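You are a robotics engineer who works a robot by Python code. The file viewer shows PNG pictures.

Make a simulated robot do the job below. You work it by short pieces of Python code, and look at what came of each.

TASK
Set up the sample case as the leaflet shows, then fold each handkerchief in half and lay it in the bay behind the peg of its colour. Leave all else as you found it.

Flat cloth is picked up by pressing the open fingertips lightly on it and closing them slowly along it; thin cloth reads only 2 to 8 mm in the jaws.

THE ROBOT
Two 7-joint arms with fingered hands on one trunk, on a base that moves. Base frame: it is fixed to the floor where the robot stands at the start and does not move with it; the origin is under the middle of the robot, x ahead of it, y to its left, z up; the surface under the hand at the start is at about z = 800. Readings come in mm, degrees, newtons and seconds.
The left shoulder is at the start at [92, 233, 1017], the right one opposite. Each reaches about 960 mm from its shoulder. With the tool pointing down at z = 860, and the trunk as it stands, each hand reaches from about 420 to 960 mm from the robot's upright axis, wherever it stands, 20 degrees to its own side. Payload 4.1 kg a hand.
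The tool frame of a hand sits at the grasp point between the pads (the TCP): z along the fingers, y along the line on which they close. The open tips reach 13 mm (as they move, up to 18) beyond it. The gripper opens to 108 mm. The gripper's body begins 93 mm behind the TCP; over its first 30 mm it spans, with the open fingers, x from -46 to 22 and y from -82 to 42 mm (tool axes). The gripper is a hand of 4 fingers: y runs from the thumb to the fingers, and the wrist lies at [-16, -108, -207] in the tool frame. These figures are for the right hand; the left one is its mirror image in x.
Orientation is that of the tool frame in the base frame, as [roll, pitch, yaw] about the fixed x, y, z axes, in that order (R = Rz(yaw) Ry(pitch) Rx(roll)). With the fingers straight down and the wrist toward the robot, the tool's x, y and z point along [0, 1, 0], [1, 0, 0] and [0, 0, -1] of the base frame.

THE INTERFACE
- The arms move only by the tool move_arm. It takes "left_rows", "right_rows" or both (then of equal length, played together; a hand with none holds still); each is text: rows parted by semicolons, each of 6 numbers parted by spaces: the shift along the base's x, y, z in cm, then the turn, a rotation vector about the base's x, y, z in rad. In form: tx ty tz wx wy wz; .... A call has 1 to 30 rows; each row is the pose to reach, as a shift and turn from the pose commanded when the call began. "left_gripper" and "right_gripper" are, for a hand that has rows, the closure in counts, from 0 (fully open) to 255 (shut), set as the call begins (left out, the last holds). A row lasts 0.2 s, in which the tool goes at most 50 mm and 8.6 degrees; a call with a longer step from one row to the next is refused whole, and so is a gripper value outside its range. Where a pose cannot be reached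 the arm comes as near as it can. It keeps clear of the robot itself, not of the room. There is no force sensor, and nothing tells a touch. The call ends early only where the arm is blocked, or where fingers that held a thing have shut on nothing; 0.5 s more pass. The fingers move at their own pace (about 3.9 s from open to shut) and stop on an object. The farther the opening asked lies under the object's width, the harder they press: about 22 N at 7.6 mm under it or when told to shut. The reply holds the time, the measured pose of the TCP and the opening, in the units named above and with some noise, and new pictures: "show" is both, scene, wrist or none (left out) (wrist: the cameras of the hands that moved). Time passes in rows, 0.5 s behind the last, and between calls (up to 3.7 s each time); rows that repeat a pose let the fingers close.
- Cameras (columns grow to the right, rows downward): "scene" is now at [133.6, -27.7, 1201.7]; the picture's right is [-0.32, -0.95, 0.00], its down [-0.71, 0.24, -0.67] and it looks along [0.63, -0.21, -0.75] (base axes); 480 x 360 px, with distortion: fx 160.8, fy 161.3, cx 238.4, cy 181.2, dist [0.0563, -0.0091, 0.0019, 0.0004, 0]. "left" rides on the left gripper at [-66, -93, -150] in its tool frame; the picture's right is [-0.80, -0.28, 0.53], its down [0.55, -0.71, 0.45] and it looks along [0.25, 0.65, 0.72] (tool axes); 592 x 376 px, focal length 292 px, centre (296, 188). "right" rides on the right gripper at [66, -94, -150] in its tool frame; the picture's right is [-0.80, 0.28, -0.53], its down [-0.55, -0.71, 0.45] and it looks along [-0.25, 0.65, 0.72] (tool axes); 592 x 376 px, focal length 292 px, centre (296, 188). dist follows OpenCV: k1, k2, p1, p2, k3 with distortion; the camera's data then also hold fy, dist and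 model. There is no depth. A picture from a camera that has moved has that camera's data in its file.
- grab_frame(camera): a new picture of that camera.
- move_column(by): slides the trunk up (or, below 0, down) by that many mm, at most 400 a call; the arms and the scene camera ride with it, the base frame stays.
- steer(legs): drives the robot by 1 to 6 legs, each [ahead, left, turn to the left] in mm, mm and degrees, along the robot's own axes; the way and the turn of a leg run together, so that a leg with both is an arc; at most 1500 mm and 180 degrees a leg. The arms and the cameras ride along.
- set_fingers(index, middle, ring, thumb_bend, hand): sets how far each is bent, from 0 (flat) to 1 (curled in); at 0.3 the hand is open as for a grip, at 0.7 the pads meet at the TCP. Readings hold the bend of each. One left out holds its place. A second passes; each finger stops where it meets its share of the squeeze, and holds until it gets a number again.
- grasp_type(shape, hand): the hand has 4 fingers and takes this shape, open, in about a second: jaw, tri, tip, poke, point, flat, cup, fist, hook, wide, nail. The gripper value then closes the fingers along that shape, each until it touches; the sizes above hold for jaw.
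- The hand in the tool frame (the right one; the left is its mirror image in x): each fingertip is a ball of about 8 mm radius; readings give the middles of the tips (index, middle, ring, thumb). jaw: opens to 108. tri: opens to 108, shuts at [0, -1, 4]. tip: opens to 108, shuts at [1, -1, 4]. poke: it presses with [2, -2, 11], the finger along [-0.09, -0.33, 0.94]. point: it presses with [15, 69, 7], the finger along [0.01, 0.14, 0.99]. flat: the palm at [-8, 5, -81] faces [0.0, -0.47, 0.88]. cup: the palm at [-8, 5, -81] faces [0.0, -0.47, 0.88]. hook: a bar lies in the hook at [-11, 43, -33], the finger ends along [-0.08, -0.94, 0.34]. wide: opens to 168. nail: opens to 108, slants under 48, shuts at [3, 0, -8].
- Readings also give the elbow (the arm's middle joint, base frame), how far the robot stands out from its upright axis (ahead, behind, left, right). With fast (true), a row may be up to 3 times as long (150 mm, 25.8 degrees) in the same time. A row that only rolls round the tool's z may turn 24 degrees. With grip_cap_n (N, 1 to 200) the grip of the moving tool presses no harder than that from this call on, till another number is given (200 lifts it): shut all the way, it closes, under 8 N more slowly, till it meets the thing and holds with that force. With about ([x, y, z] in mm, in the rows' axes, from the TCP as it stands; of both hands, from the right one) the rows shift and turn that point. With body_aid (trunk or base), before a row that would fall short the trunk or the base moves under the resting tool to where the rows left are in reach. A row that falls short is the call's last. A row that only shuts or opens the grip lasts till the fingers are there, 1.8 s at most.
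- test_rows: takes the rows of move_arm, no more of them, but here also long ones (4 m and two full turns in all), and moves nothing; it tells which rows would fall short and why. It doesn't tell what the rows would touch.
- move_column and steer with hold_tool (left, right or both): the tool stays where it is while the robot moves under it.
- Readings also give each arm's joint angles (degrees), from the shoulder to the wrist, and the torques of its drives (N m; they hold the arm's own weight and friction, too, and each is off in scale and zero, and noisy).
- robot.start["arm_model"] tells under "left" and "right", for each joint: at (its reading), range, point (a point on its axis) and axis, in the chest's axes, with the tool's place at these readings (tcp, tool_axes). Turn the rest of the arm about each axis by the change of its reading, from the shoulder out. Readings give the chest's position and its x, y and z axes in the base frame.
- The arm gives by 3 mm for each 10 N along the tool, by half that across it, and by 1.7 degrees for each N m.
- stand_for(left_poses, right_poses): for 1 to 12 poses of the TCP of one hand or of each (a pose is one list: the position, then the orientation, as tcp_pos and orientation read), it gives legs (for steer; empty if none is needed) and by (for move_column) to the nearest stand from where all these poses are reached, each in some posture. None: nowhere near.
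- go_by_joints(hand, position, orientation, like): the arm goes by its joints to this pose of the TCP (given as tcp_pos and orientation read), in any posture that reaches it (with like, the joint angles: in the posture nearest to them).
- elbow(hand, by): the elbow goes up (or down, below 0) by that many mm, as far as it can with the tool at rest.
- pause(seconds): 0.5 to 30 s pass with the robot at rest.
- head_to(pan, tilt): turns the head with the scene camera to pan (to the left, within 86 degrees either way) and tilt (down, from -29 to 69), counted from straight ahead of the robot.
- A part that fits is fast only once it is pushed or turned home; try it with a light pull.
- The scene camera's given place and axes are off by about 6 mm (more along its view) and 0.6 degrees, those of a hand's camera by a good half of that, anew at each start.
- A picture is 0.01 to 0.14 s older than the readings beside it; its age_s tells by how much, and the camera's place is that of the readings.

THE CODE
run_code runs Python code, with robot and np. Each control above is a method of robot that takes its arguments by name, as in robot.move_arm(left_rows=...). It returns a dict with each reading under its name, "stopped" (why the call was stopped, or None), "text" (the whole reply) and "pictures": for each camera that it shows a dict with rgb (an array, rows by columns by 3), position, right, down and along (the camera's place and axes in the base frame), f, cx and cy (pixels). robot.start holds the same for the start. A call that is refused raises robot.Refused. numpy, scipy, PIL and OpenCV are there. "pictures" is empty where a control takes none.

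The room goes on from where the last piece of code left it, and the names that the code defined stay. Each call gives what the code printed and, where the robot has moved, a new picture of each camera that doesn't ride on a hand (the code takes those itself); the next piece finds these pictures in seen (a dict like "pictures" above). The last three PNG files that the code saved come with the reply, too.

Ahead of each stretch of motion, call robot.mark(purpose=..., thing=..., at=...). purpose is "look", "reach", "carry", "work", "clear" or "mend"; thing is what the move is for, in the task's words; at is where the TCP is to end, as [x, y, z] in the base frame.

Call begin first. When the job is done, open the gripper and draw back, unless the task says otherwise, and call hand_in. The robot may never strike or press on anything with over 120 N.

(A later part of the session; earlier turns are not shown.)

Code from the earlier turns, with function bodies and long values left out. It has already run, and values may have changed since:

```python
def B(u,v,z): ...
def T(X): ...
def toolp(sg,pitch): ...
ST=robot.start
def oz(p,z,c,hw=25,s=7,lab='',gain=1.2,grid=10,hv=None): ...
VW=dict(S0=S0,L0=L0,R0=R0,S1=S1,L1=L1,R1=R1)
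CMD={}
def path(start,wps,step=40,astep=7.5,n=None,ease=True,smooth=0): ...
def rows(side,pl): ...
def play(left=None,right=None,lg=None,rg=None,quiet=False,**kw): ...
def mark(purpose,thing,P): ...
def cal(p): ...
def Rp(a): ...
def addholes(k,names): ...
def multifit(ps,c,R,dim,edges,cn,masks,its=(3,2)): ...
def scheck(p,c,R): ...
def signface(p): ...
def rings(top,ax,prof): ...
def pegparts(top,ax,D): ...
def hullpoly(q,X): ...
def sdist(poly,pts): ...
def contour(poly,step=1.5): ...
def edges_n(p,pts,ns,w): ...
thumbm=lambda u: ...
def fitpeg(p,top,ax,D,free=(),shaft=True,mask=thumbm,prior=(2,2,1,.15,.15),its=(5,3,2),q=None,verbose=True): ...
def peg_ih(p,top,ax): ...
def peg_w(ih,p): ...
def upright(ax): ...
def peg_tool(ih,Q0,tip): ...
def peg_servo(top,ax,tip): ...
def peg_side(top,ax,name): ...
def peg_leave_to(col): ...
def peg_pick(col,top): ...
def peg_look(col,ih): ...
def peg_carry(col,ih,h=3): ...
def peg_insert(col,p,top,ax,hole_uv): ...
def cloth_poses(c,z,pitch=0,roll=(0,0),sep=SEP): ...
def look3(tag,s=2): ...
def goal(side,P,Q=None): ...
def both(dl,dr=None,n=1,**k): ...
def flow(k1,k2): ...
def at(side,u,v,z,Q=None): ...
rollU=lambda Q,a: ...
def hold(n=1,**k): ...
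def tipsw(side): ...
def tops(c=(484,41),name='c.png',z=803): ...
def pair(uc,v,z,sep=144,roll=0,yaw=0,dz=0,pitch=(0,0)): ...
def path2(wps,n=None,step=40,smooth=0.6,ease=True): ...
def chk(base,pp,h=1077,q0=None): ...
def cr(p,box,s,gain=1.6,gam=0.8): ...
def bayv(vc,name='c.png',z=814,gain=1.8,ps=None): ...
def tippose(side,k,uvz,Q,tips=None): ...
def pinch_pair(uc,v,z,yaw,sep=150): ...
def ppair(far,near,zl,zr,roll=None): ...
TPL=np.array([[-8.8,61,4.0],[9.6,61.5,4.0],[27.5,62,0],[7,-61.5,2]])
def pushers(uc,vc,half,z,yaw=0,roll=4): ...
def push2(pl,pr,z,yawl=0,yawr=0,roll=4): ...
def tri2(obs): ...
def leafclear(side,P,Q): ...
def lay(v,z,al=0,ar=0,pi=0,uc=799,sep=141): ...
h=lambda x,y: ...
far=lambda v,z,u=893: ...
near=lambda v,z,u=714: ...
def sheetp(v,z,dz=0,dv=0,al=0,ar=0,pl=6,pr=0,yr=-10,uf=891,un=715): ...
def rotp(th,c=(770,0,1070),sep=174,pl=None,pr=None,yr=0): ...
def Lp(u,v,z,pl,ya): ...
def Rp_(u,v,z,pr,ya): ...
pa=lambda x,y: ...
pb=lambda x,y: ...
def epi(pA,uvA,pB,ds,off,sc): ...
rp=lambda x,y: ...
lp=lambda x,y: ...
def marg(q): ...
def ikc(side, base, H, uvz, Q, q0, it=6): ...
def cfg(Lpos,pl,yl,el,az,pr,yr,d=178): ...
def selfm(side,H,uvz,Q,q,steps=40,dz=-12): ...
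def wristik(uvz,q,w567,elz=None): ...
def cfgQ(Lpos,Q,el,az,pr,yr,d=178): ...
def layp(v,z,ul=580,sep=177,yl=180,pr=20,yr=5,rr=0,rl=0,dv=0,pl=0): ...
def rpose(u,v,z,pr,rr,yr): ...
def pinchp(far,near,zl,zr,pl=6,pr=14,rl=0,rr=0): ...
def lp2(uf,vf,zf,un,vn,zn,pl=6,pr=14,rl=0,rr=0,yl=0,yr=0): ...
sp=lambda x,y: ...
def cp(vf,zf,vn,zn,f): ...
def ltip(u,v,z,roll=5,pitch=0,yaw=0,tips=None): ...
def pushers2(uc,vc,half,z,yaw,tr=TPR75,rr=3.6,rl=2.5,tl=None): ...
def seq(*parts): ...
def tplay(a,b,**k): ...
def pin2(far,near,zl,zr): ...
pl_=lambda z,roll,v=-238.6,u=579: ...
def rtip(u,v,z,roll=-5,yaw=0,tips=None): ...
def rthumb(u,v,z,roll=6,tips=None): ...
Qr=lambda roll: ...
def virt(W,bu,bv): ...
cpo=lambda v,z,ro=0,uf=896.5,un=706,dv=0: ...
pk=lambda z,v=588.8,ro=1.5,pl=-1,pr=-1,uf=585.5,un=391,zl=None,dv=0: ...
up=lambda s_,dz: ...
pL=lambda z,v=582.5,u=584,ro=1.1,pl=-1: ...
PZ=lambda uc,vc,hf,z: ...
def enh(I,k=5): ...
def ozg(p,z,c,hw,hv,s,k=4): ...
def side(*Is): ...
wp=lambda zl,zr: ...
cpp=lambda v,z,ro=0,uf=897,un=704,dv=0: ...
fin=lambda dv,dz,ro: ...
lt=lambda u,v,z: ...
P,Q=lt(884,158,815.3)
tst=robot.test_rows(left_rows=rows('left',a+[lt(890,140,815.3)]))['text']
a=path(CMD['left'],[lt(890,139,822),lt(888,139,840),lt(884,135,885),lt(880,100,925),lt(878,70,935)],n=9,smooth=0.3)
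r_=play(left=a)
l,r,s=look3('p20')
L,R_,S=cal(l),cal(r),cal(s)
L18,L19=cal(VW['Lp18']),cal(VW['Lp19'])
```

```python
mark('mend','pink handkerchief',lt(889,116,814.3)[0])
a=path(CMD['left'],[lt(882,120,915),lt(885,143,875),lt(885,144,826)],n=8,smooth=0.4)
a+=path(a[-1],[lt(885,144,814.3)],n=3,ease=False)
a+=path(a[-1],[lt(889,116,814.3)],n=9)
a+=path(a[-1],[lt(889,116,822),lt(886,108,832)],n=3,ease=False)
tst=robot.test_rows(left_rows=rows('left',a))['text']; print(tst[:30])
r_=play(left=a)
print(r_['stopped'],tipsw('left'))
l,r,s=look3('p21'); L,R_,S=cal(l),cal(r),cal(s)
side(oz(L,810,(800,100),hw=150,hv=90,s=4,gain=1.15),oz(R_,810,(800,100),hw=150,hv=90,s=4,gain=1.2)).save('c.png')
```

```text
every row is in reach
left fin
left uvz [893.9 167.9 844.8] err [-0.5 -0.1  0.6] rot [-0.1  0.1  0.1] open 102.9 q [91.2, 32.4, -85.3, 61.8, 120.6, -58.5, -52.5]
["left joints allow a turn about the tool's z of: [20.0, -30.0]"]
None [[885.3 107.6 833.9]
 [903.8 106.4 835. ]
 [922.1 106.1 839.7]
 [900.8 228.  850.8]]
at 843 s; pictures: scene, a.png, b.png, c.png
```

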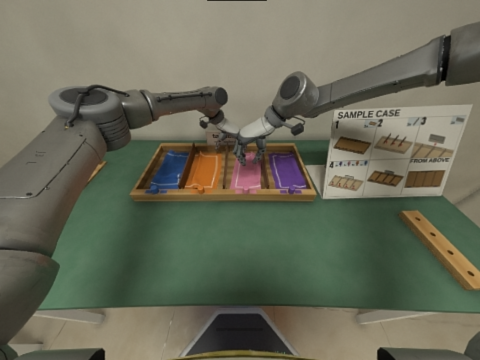

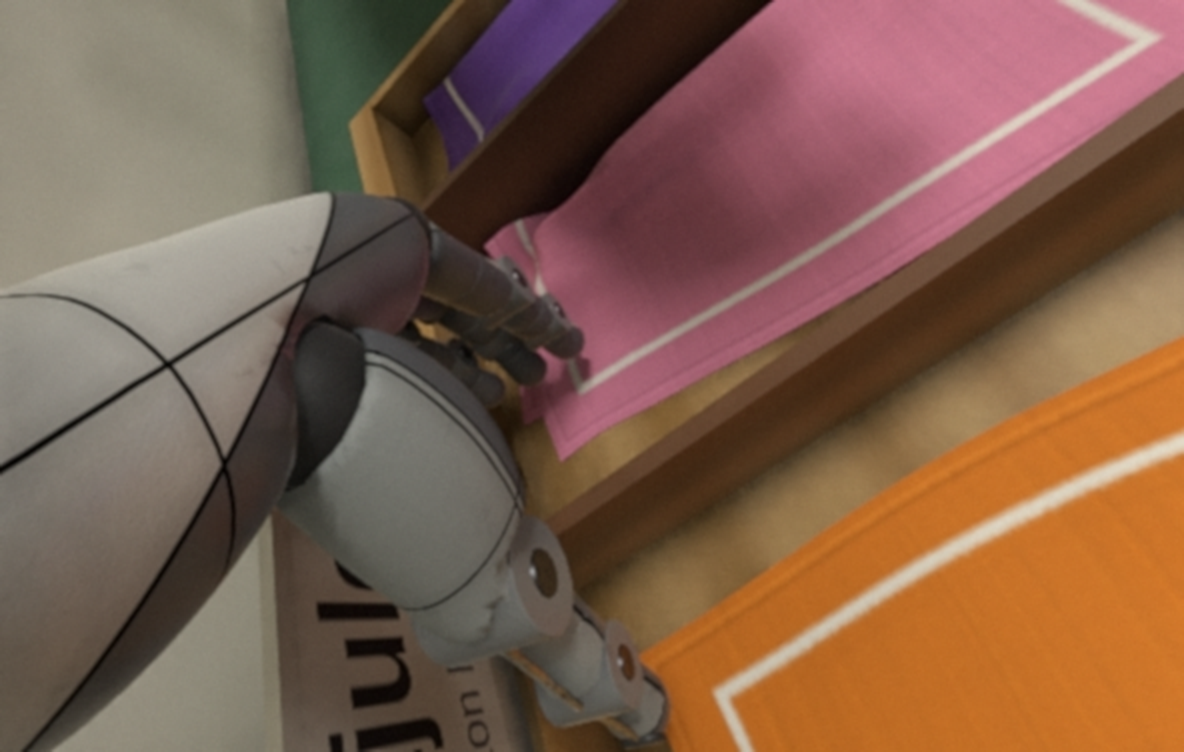

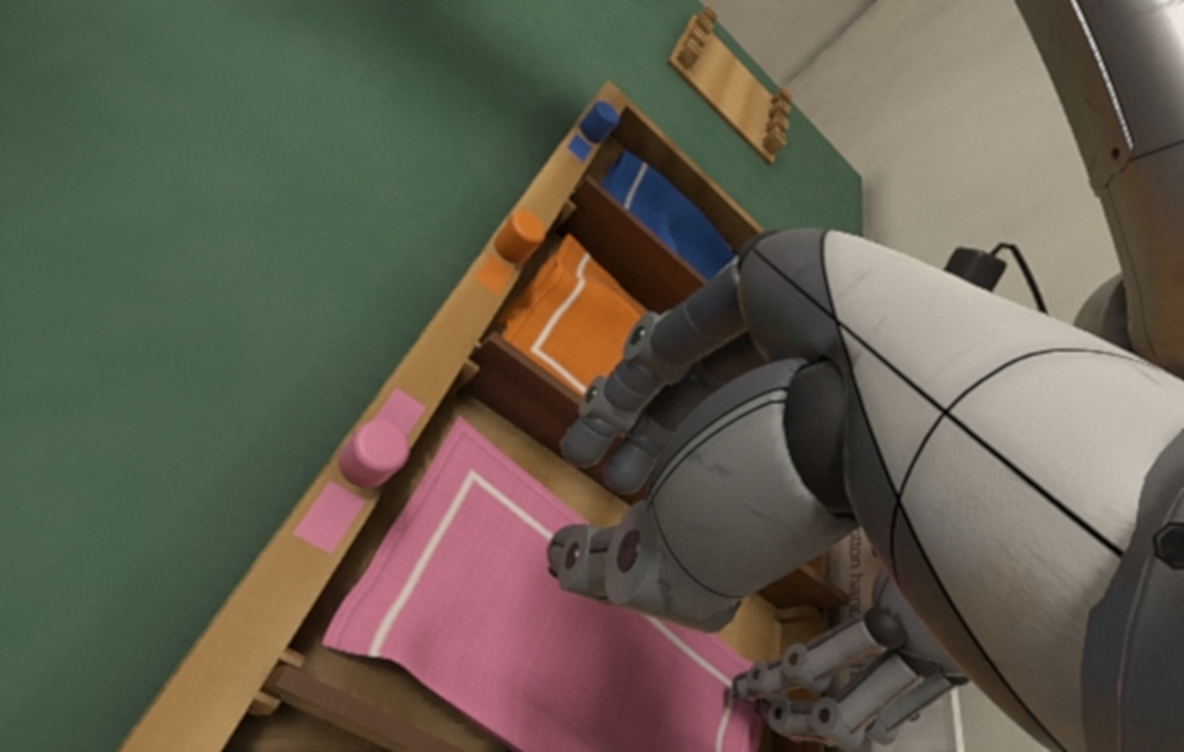

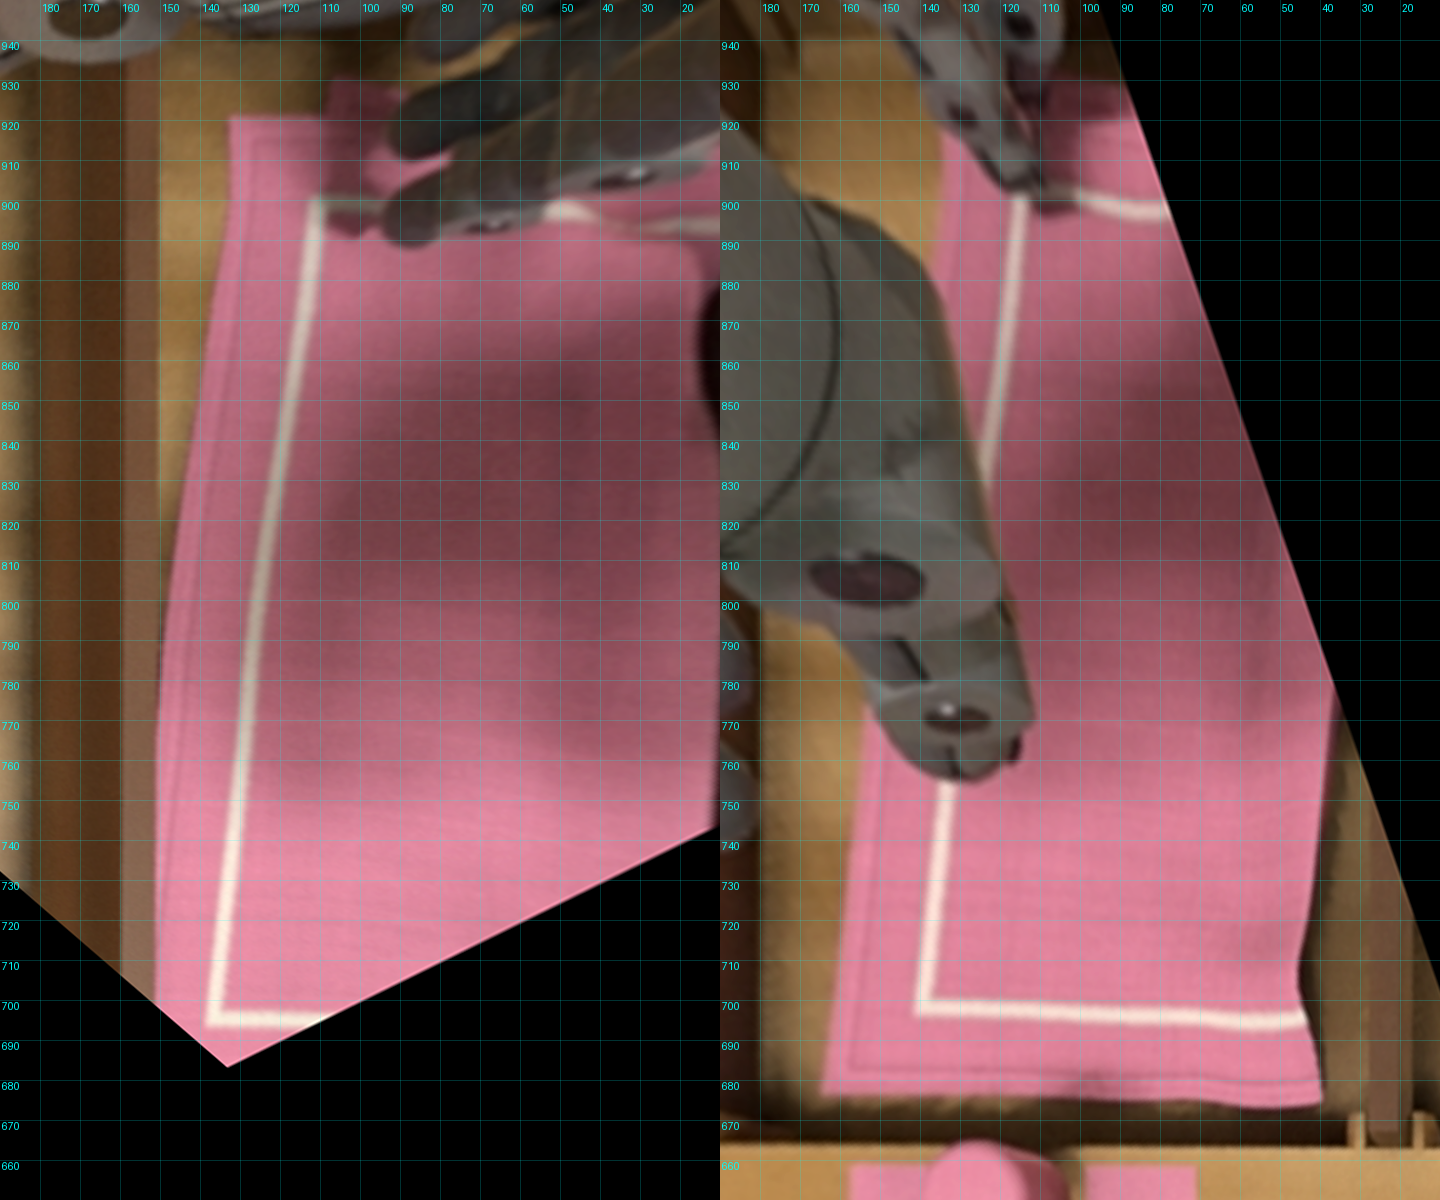

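```python
mark('mend','pink handkerchief',lt(882,126,815.3)[0])
a=path(CMD['left'],[lt(885,99,826),lt(885,98,815.3)],n=4,ease=False)
a+=path(a[-1],[lt(880,126,815.3)],n=8)
a+=path(a[-1],[lt(880,126,823),lt(880,126,842),lt(880,120,885),lt(878,95,925),lt(878,72,935)],n=9,smooth=0.3)
tst=robot.test_rows(left_rows=rows('left',a))['text']; print(tst[:30])
r_=play(left=a)
print(r_['stopped'],tipsw('left'))
l,r,s=look3('p22'); L,R_,S=cal(l),cal(r),cal(s)
side(oz(L,810,(800,100),hw=150,hv=90,s=4,gain=1.15),oz(R_,810,(800,100),hw=150,hv=90,s=4,gain=1.2)).save('c.png')
```

```text
every row is in reach
left fin
left uvz [886.4 131.3 947.7] err [ 0.  -0.7  0.5] rot [-0.1  0.2  0.1] open 102.6 q [100.0, 31.5, -83.8, 60.2, 123.9, -64.6, -47.9]
["left joints allow a turn about the tool's z of: [20.0, -100.0]"]
None [[877.8  71.  936.9]
 [896.3  69.8 937.9]
 [914.6  69.5 942.5]
 [893.4 191.4 953.7]]
at 848 s; pictures: scene, a.png, b.png, c.png
```

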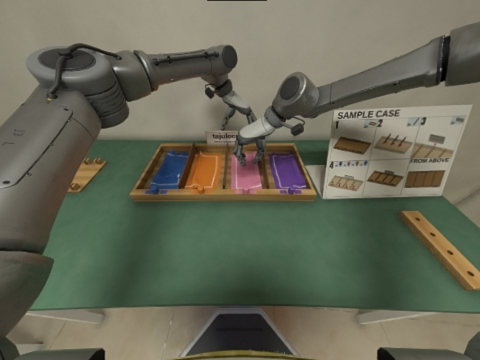

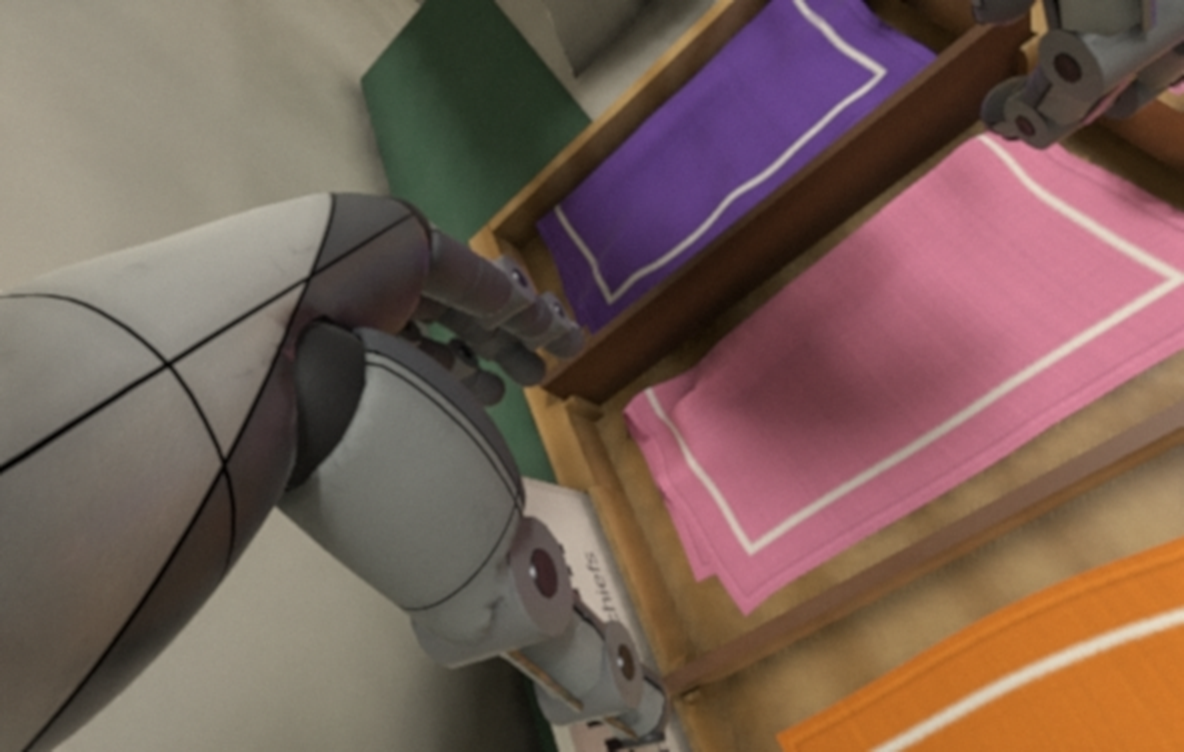

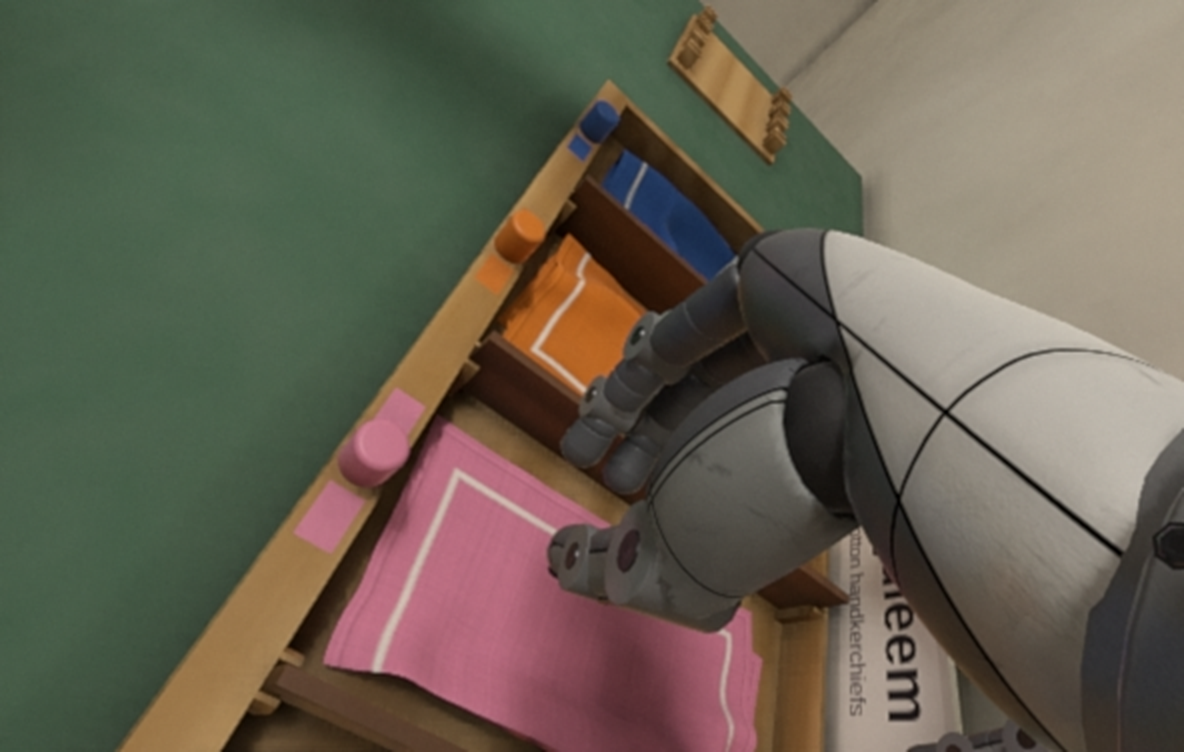

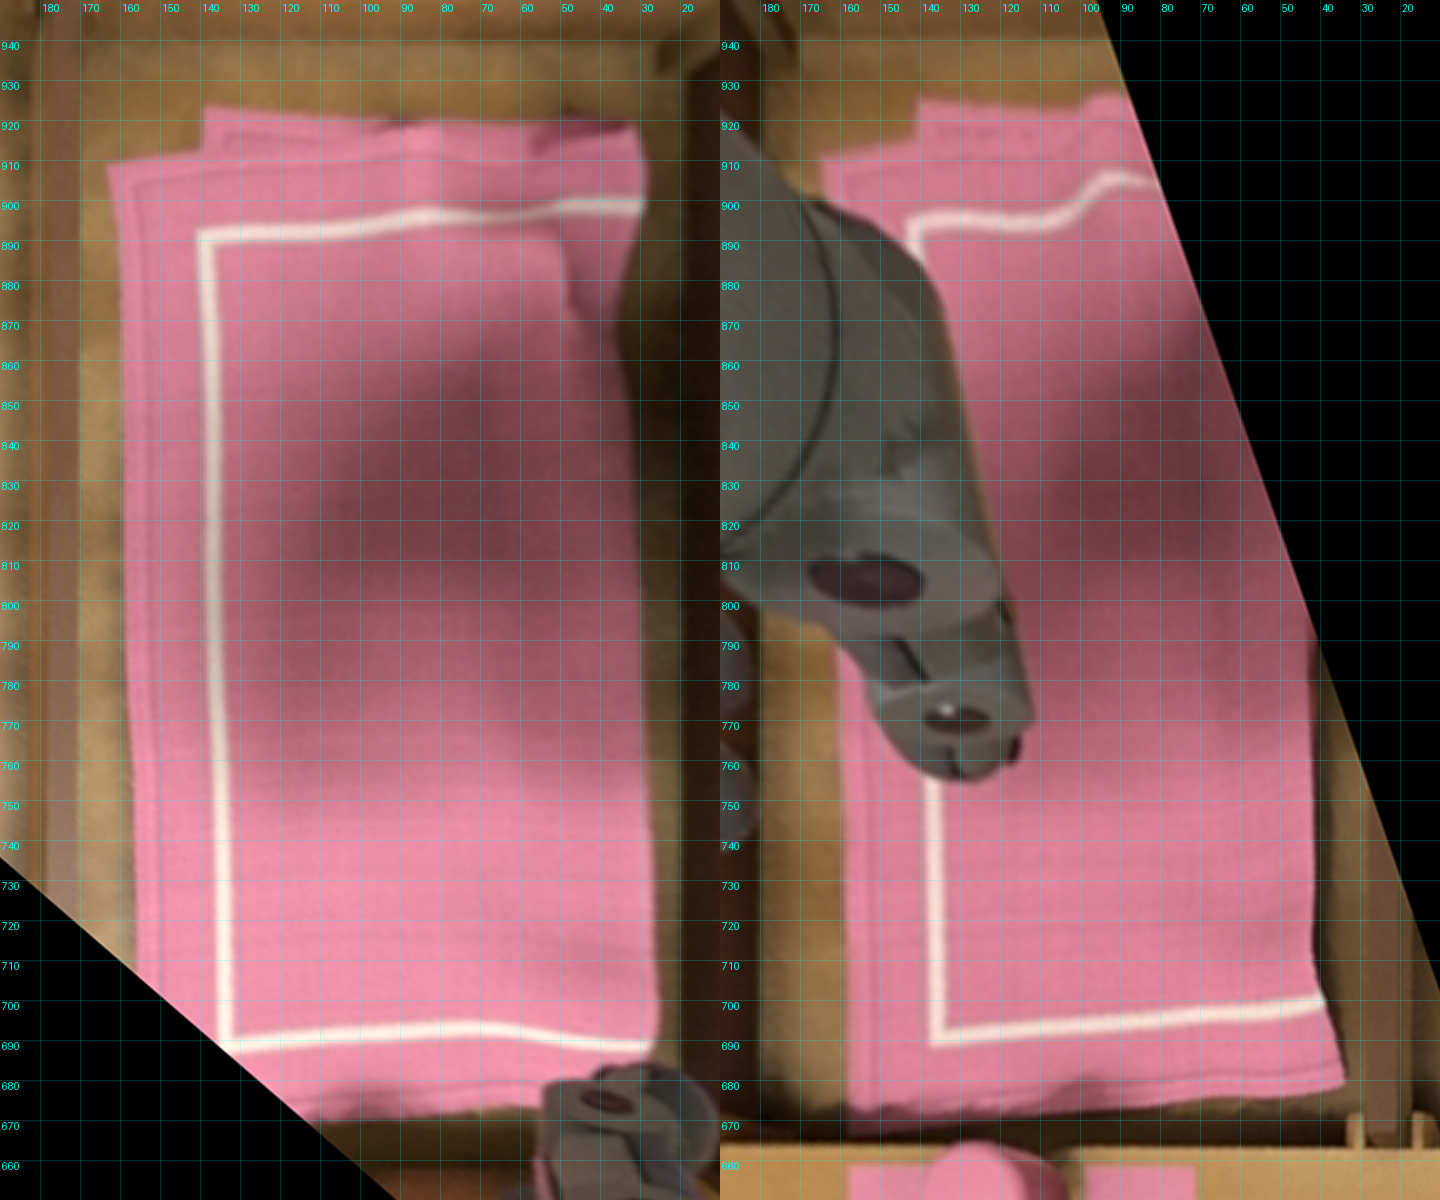

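```python
PLf=B(600,340,985); PRf=B(560,-20,985)
mark('clear','sample case',PRf)
Ql=toolp(-1,0); Qr_=toolp(1,0)
a=path(CMD['left'],[(B(840,200,975),Ql),(PLf,Ql)],n=15,smooth=0.6)
b=path(CMD['right'],[(B(665,65,970),Qr_),(PRf,Qr_)],n=15,smooth=0.6)
print(min(min(leafclear('right',*x)) for x in b),[round(float(np.linalg.norm(x[0]-y[0]))) for x,y in zip(a,b)])
r_=tplay(a,b,rg=0)
print(r_['stopped'])
l,r,s=look3('f0'); L,R_,S=cal(l),cal(r),cal(s)
cr(s,(115,95,480,215),4,1.15).save('c.png')
```

```text
152 [188, 194, 203, 211, 217, 225, 237, 250, 266, 283, 301, 320, 340, 355, 362]
15 rows
left uvz [600.2 340.4 985.3] err [0.2 0.4 0.3] rot [ 0.2  0.2 -0. ] open 102.3 q [99.1, 88.2, -82.4, 128.7, 133.0, -55.0, -38.0]
right uvz [560.2 -19.3 985.2] err [0.2 0.7 0.2] rot [-0.1  0.1 -0.1] open 105.1 q [121.7, 80.3, -123.4, 122.8, -34.5, 40.2, 118.9]
["left joints allow a turn about the tool's z of: [170.0, -30.0]", "right joints allow a turn about the tool's z of: [30.0, -320.0]"]
None
at 852 s; pictures: scene, a.png, b.png, c.png
```

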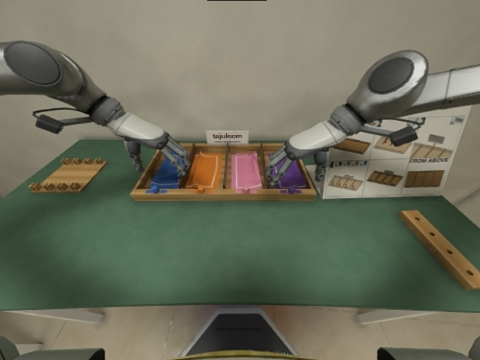

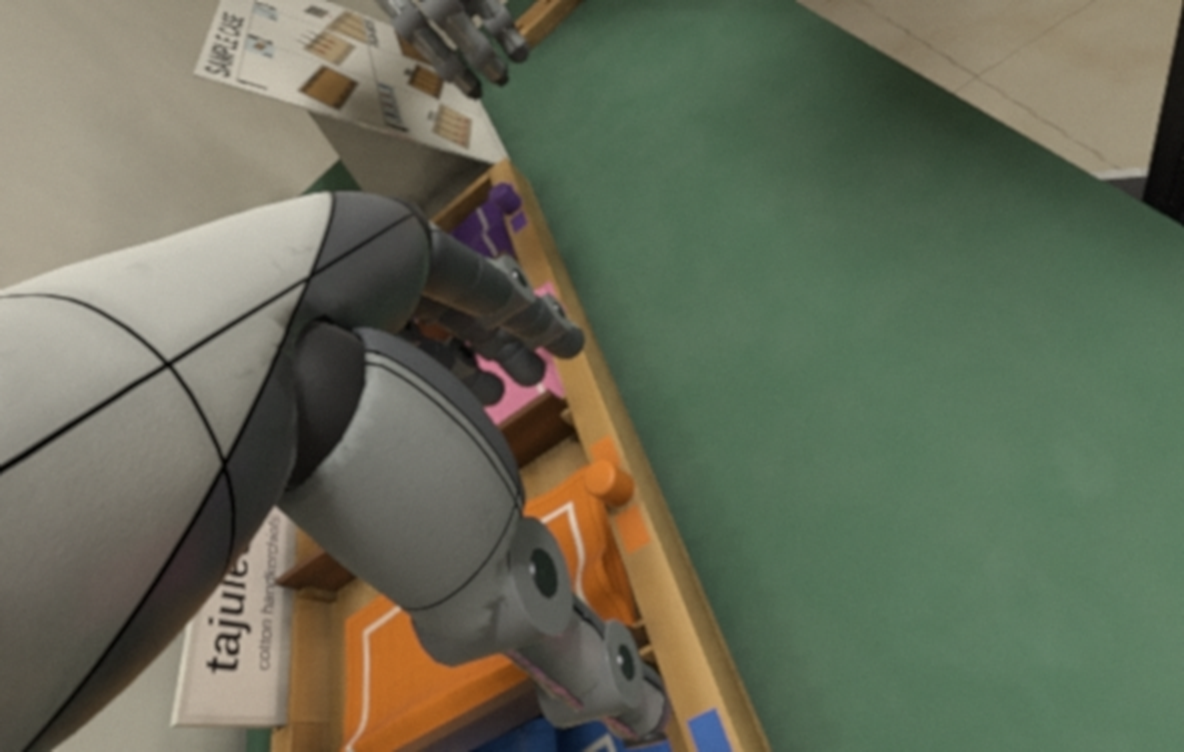

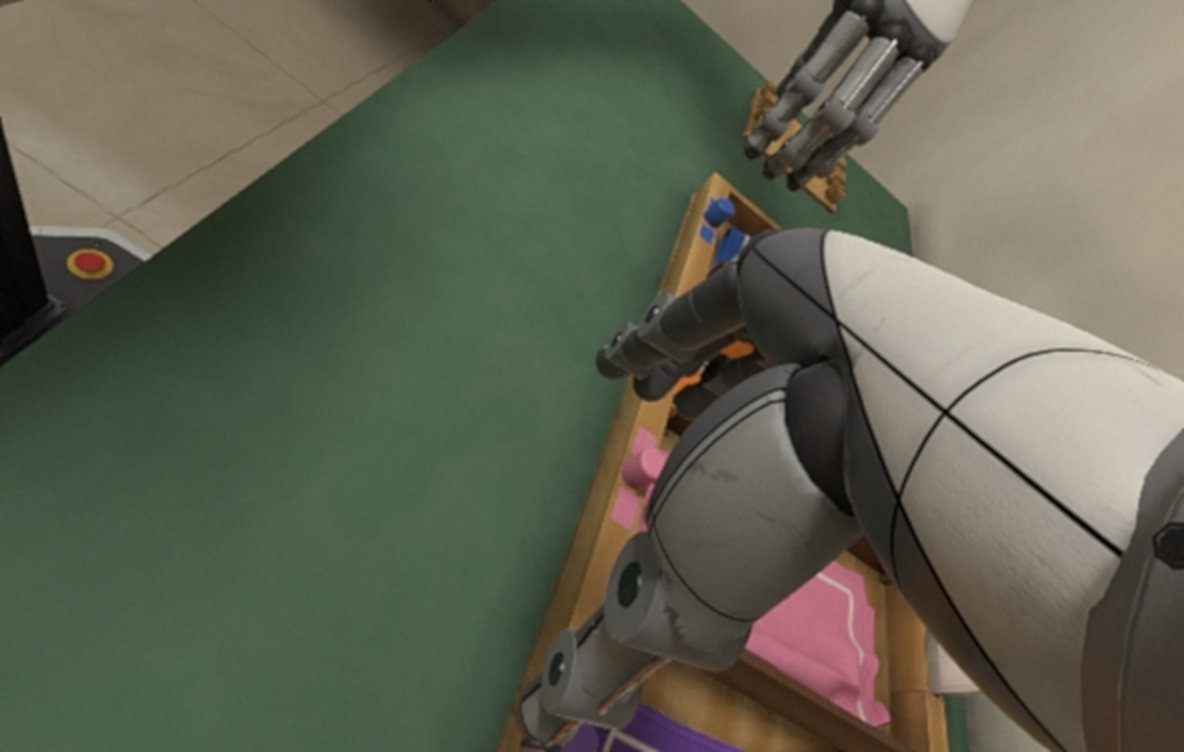

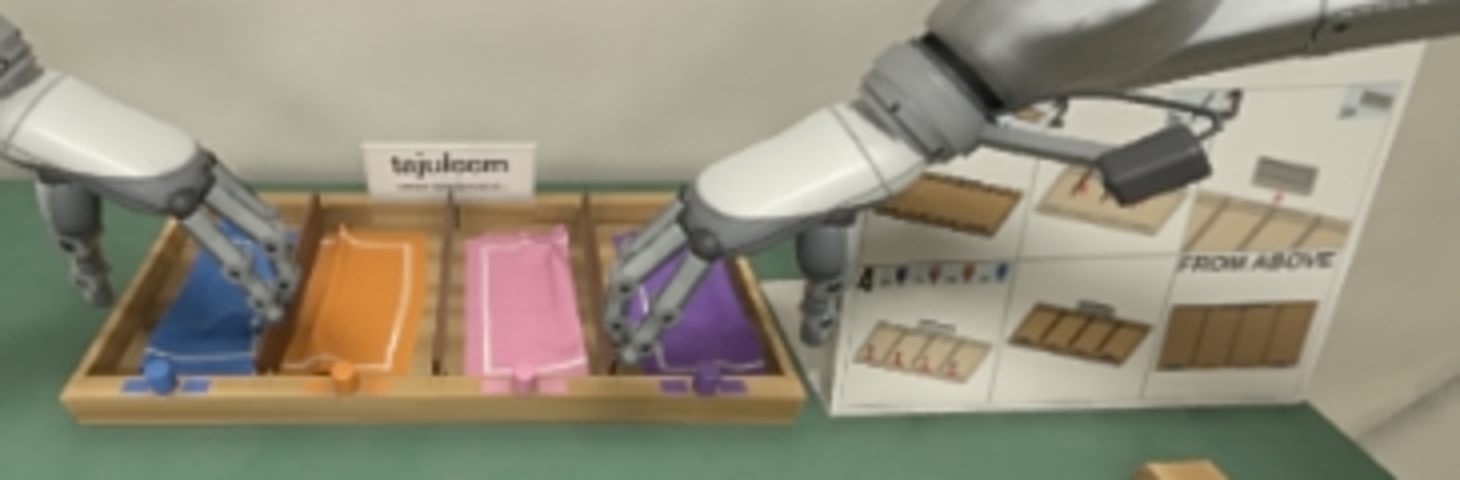

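```python
L22,R22=cal(VW['Lp22']),cal(VW['Rp22'])
side(oz(L22,861,(790,100),hw=165,hv=105,s=3,gain=1.3,lab='L'),oz(R22,861,(790,100),hw=165,hv=105,s=3,gain=1.3,lab='R')).save('a.png')
side(oz(L,861,(790,260),hw=165,hv=105,s=3,gain=1.3,lab='L'),oz(S,861,(790,260),hw=165,hv=105,s=3,gain=1.3,lab='S')).save('b.png')
print(ST['left_opening'], ST['right_opening'])
```

```text
102.3 105.1
at 852 s; pictures: a.png, b.png
```

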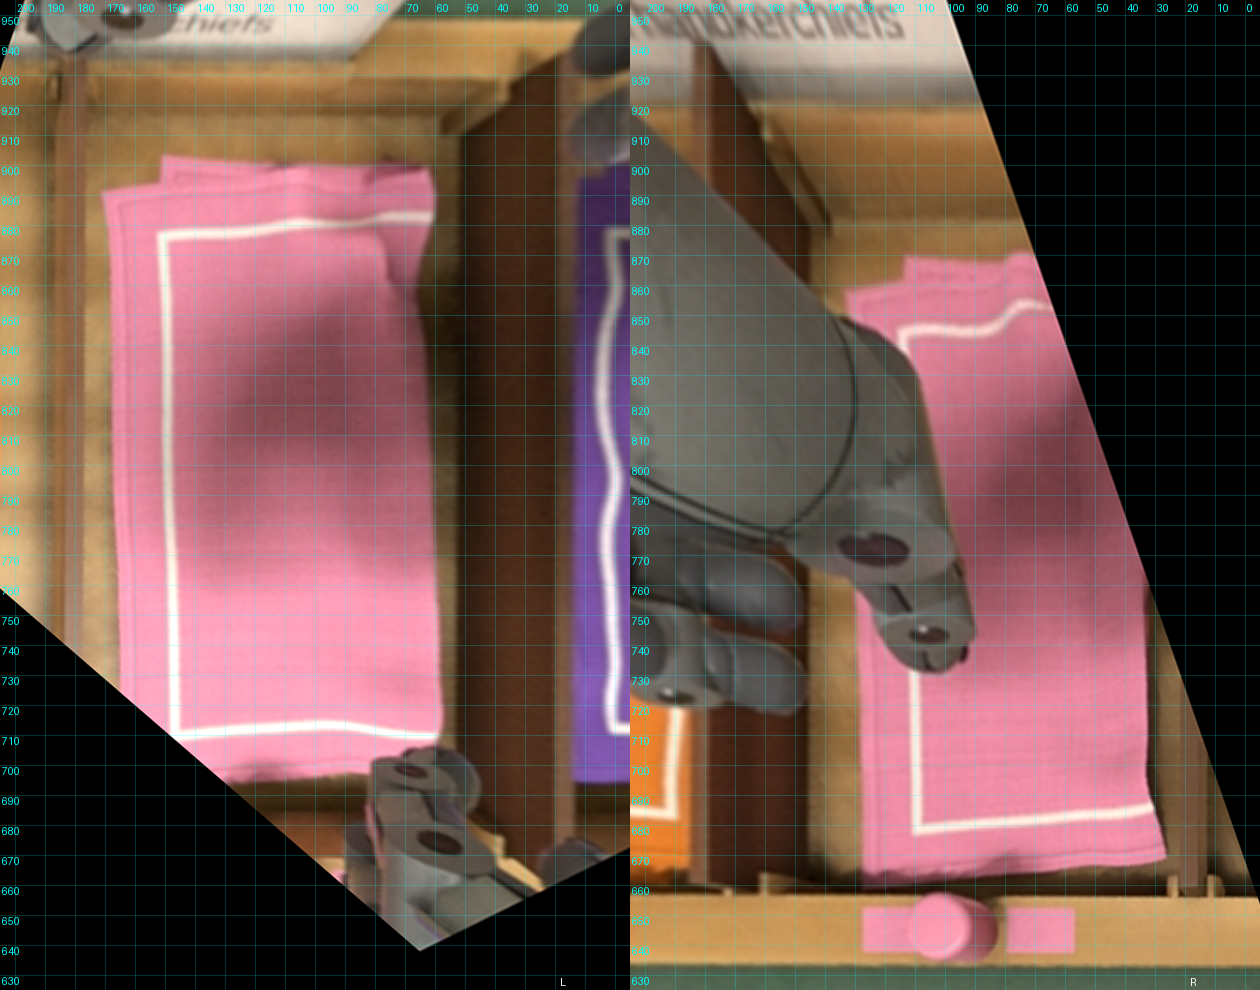

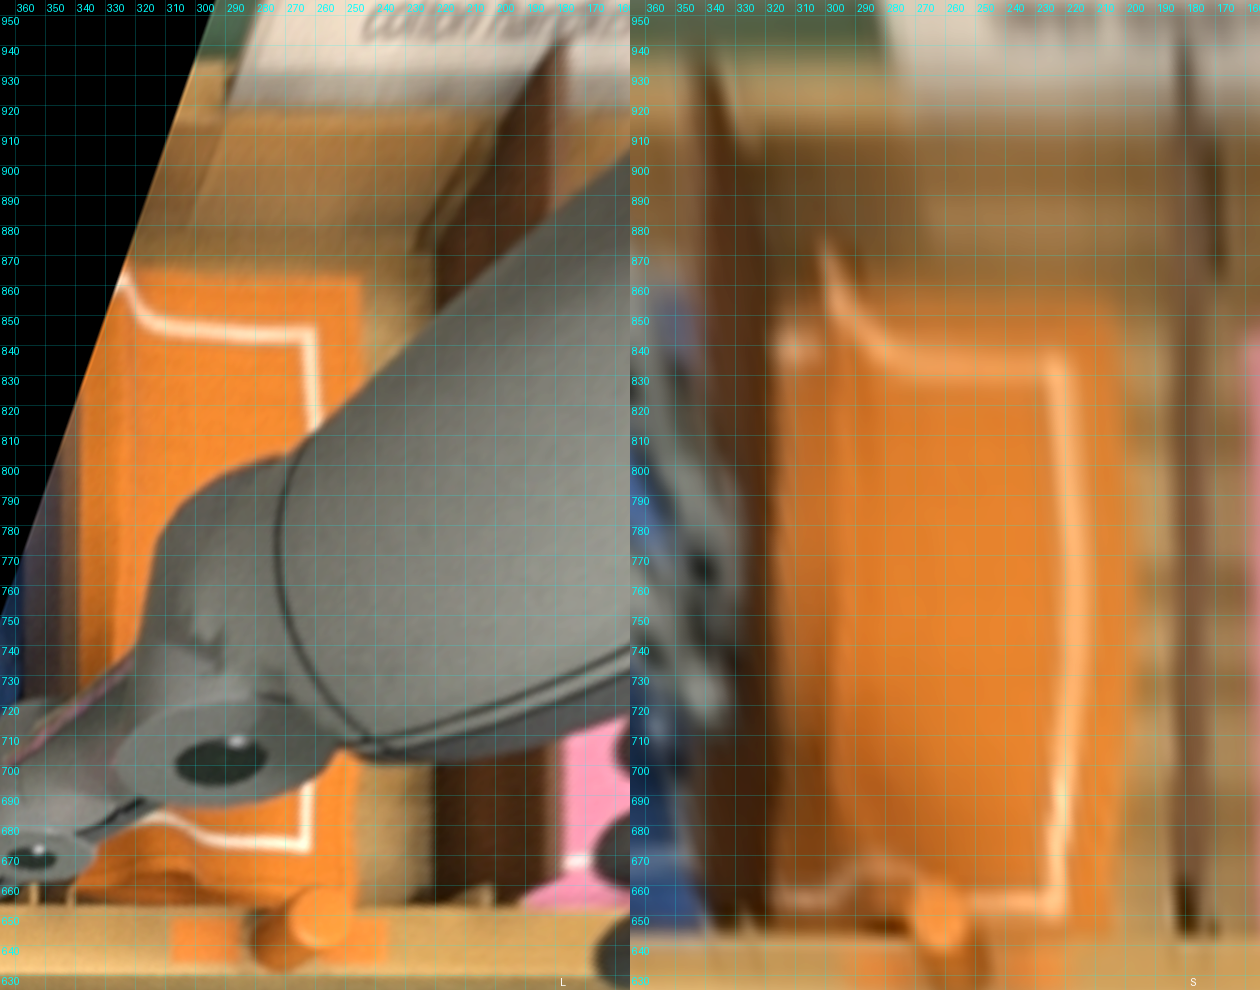

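Request:
hand_in()

```text
Handed in.
```

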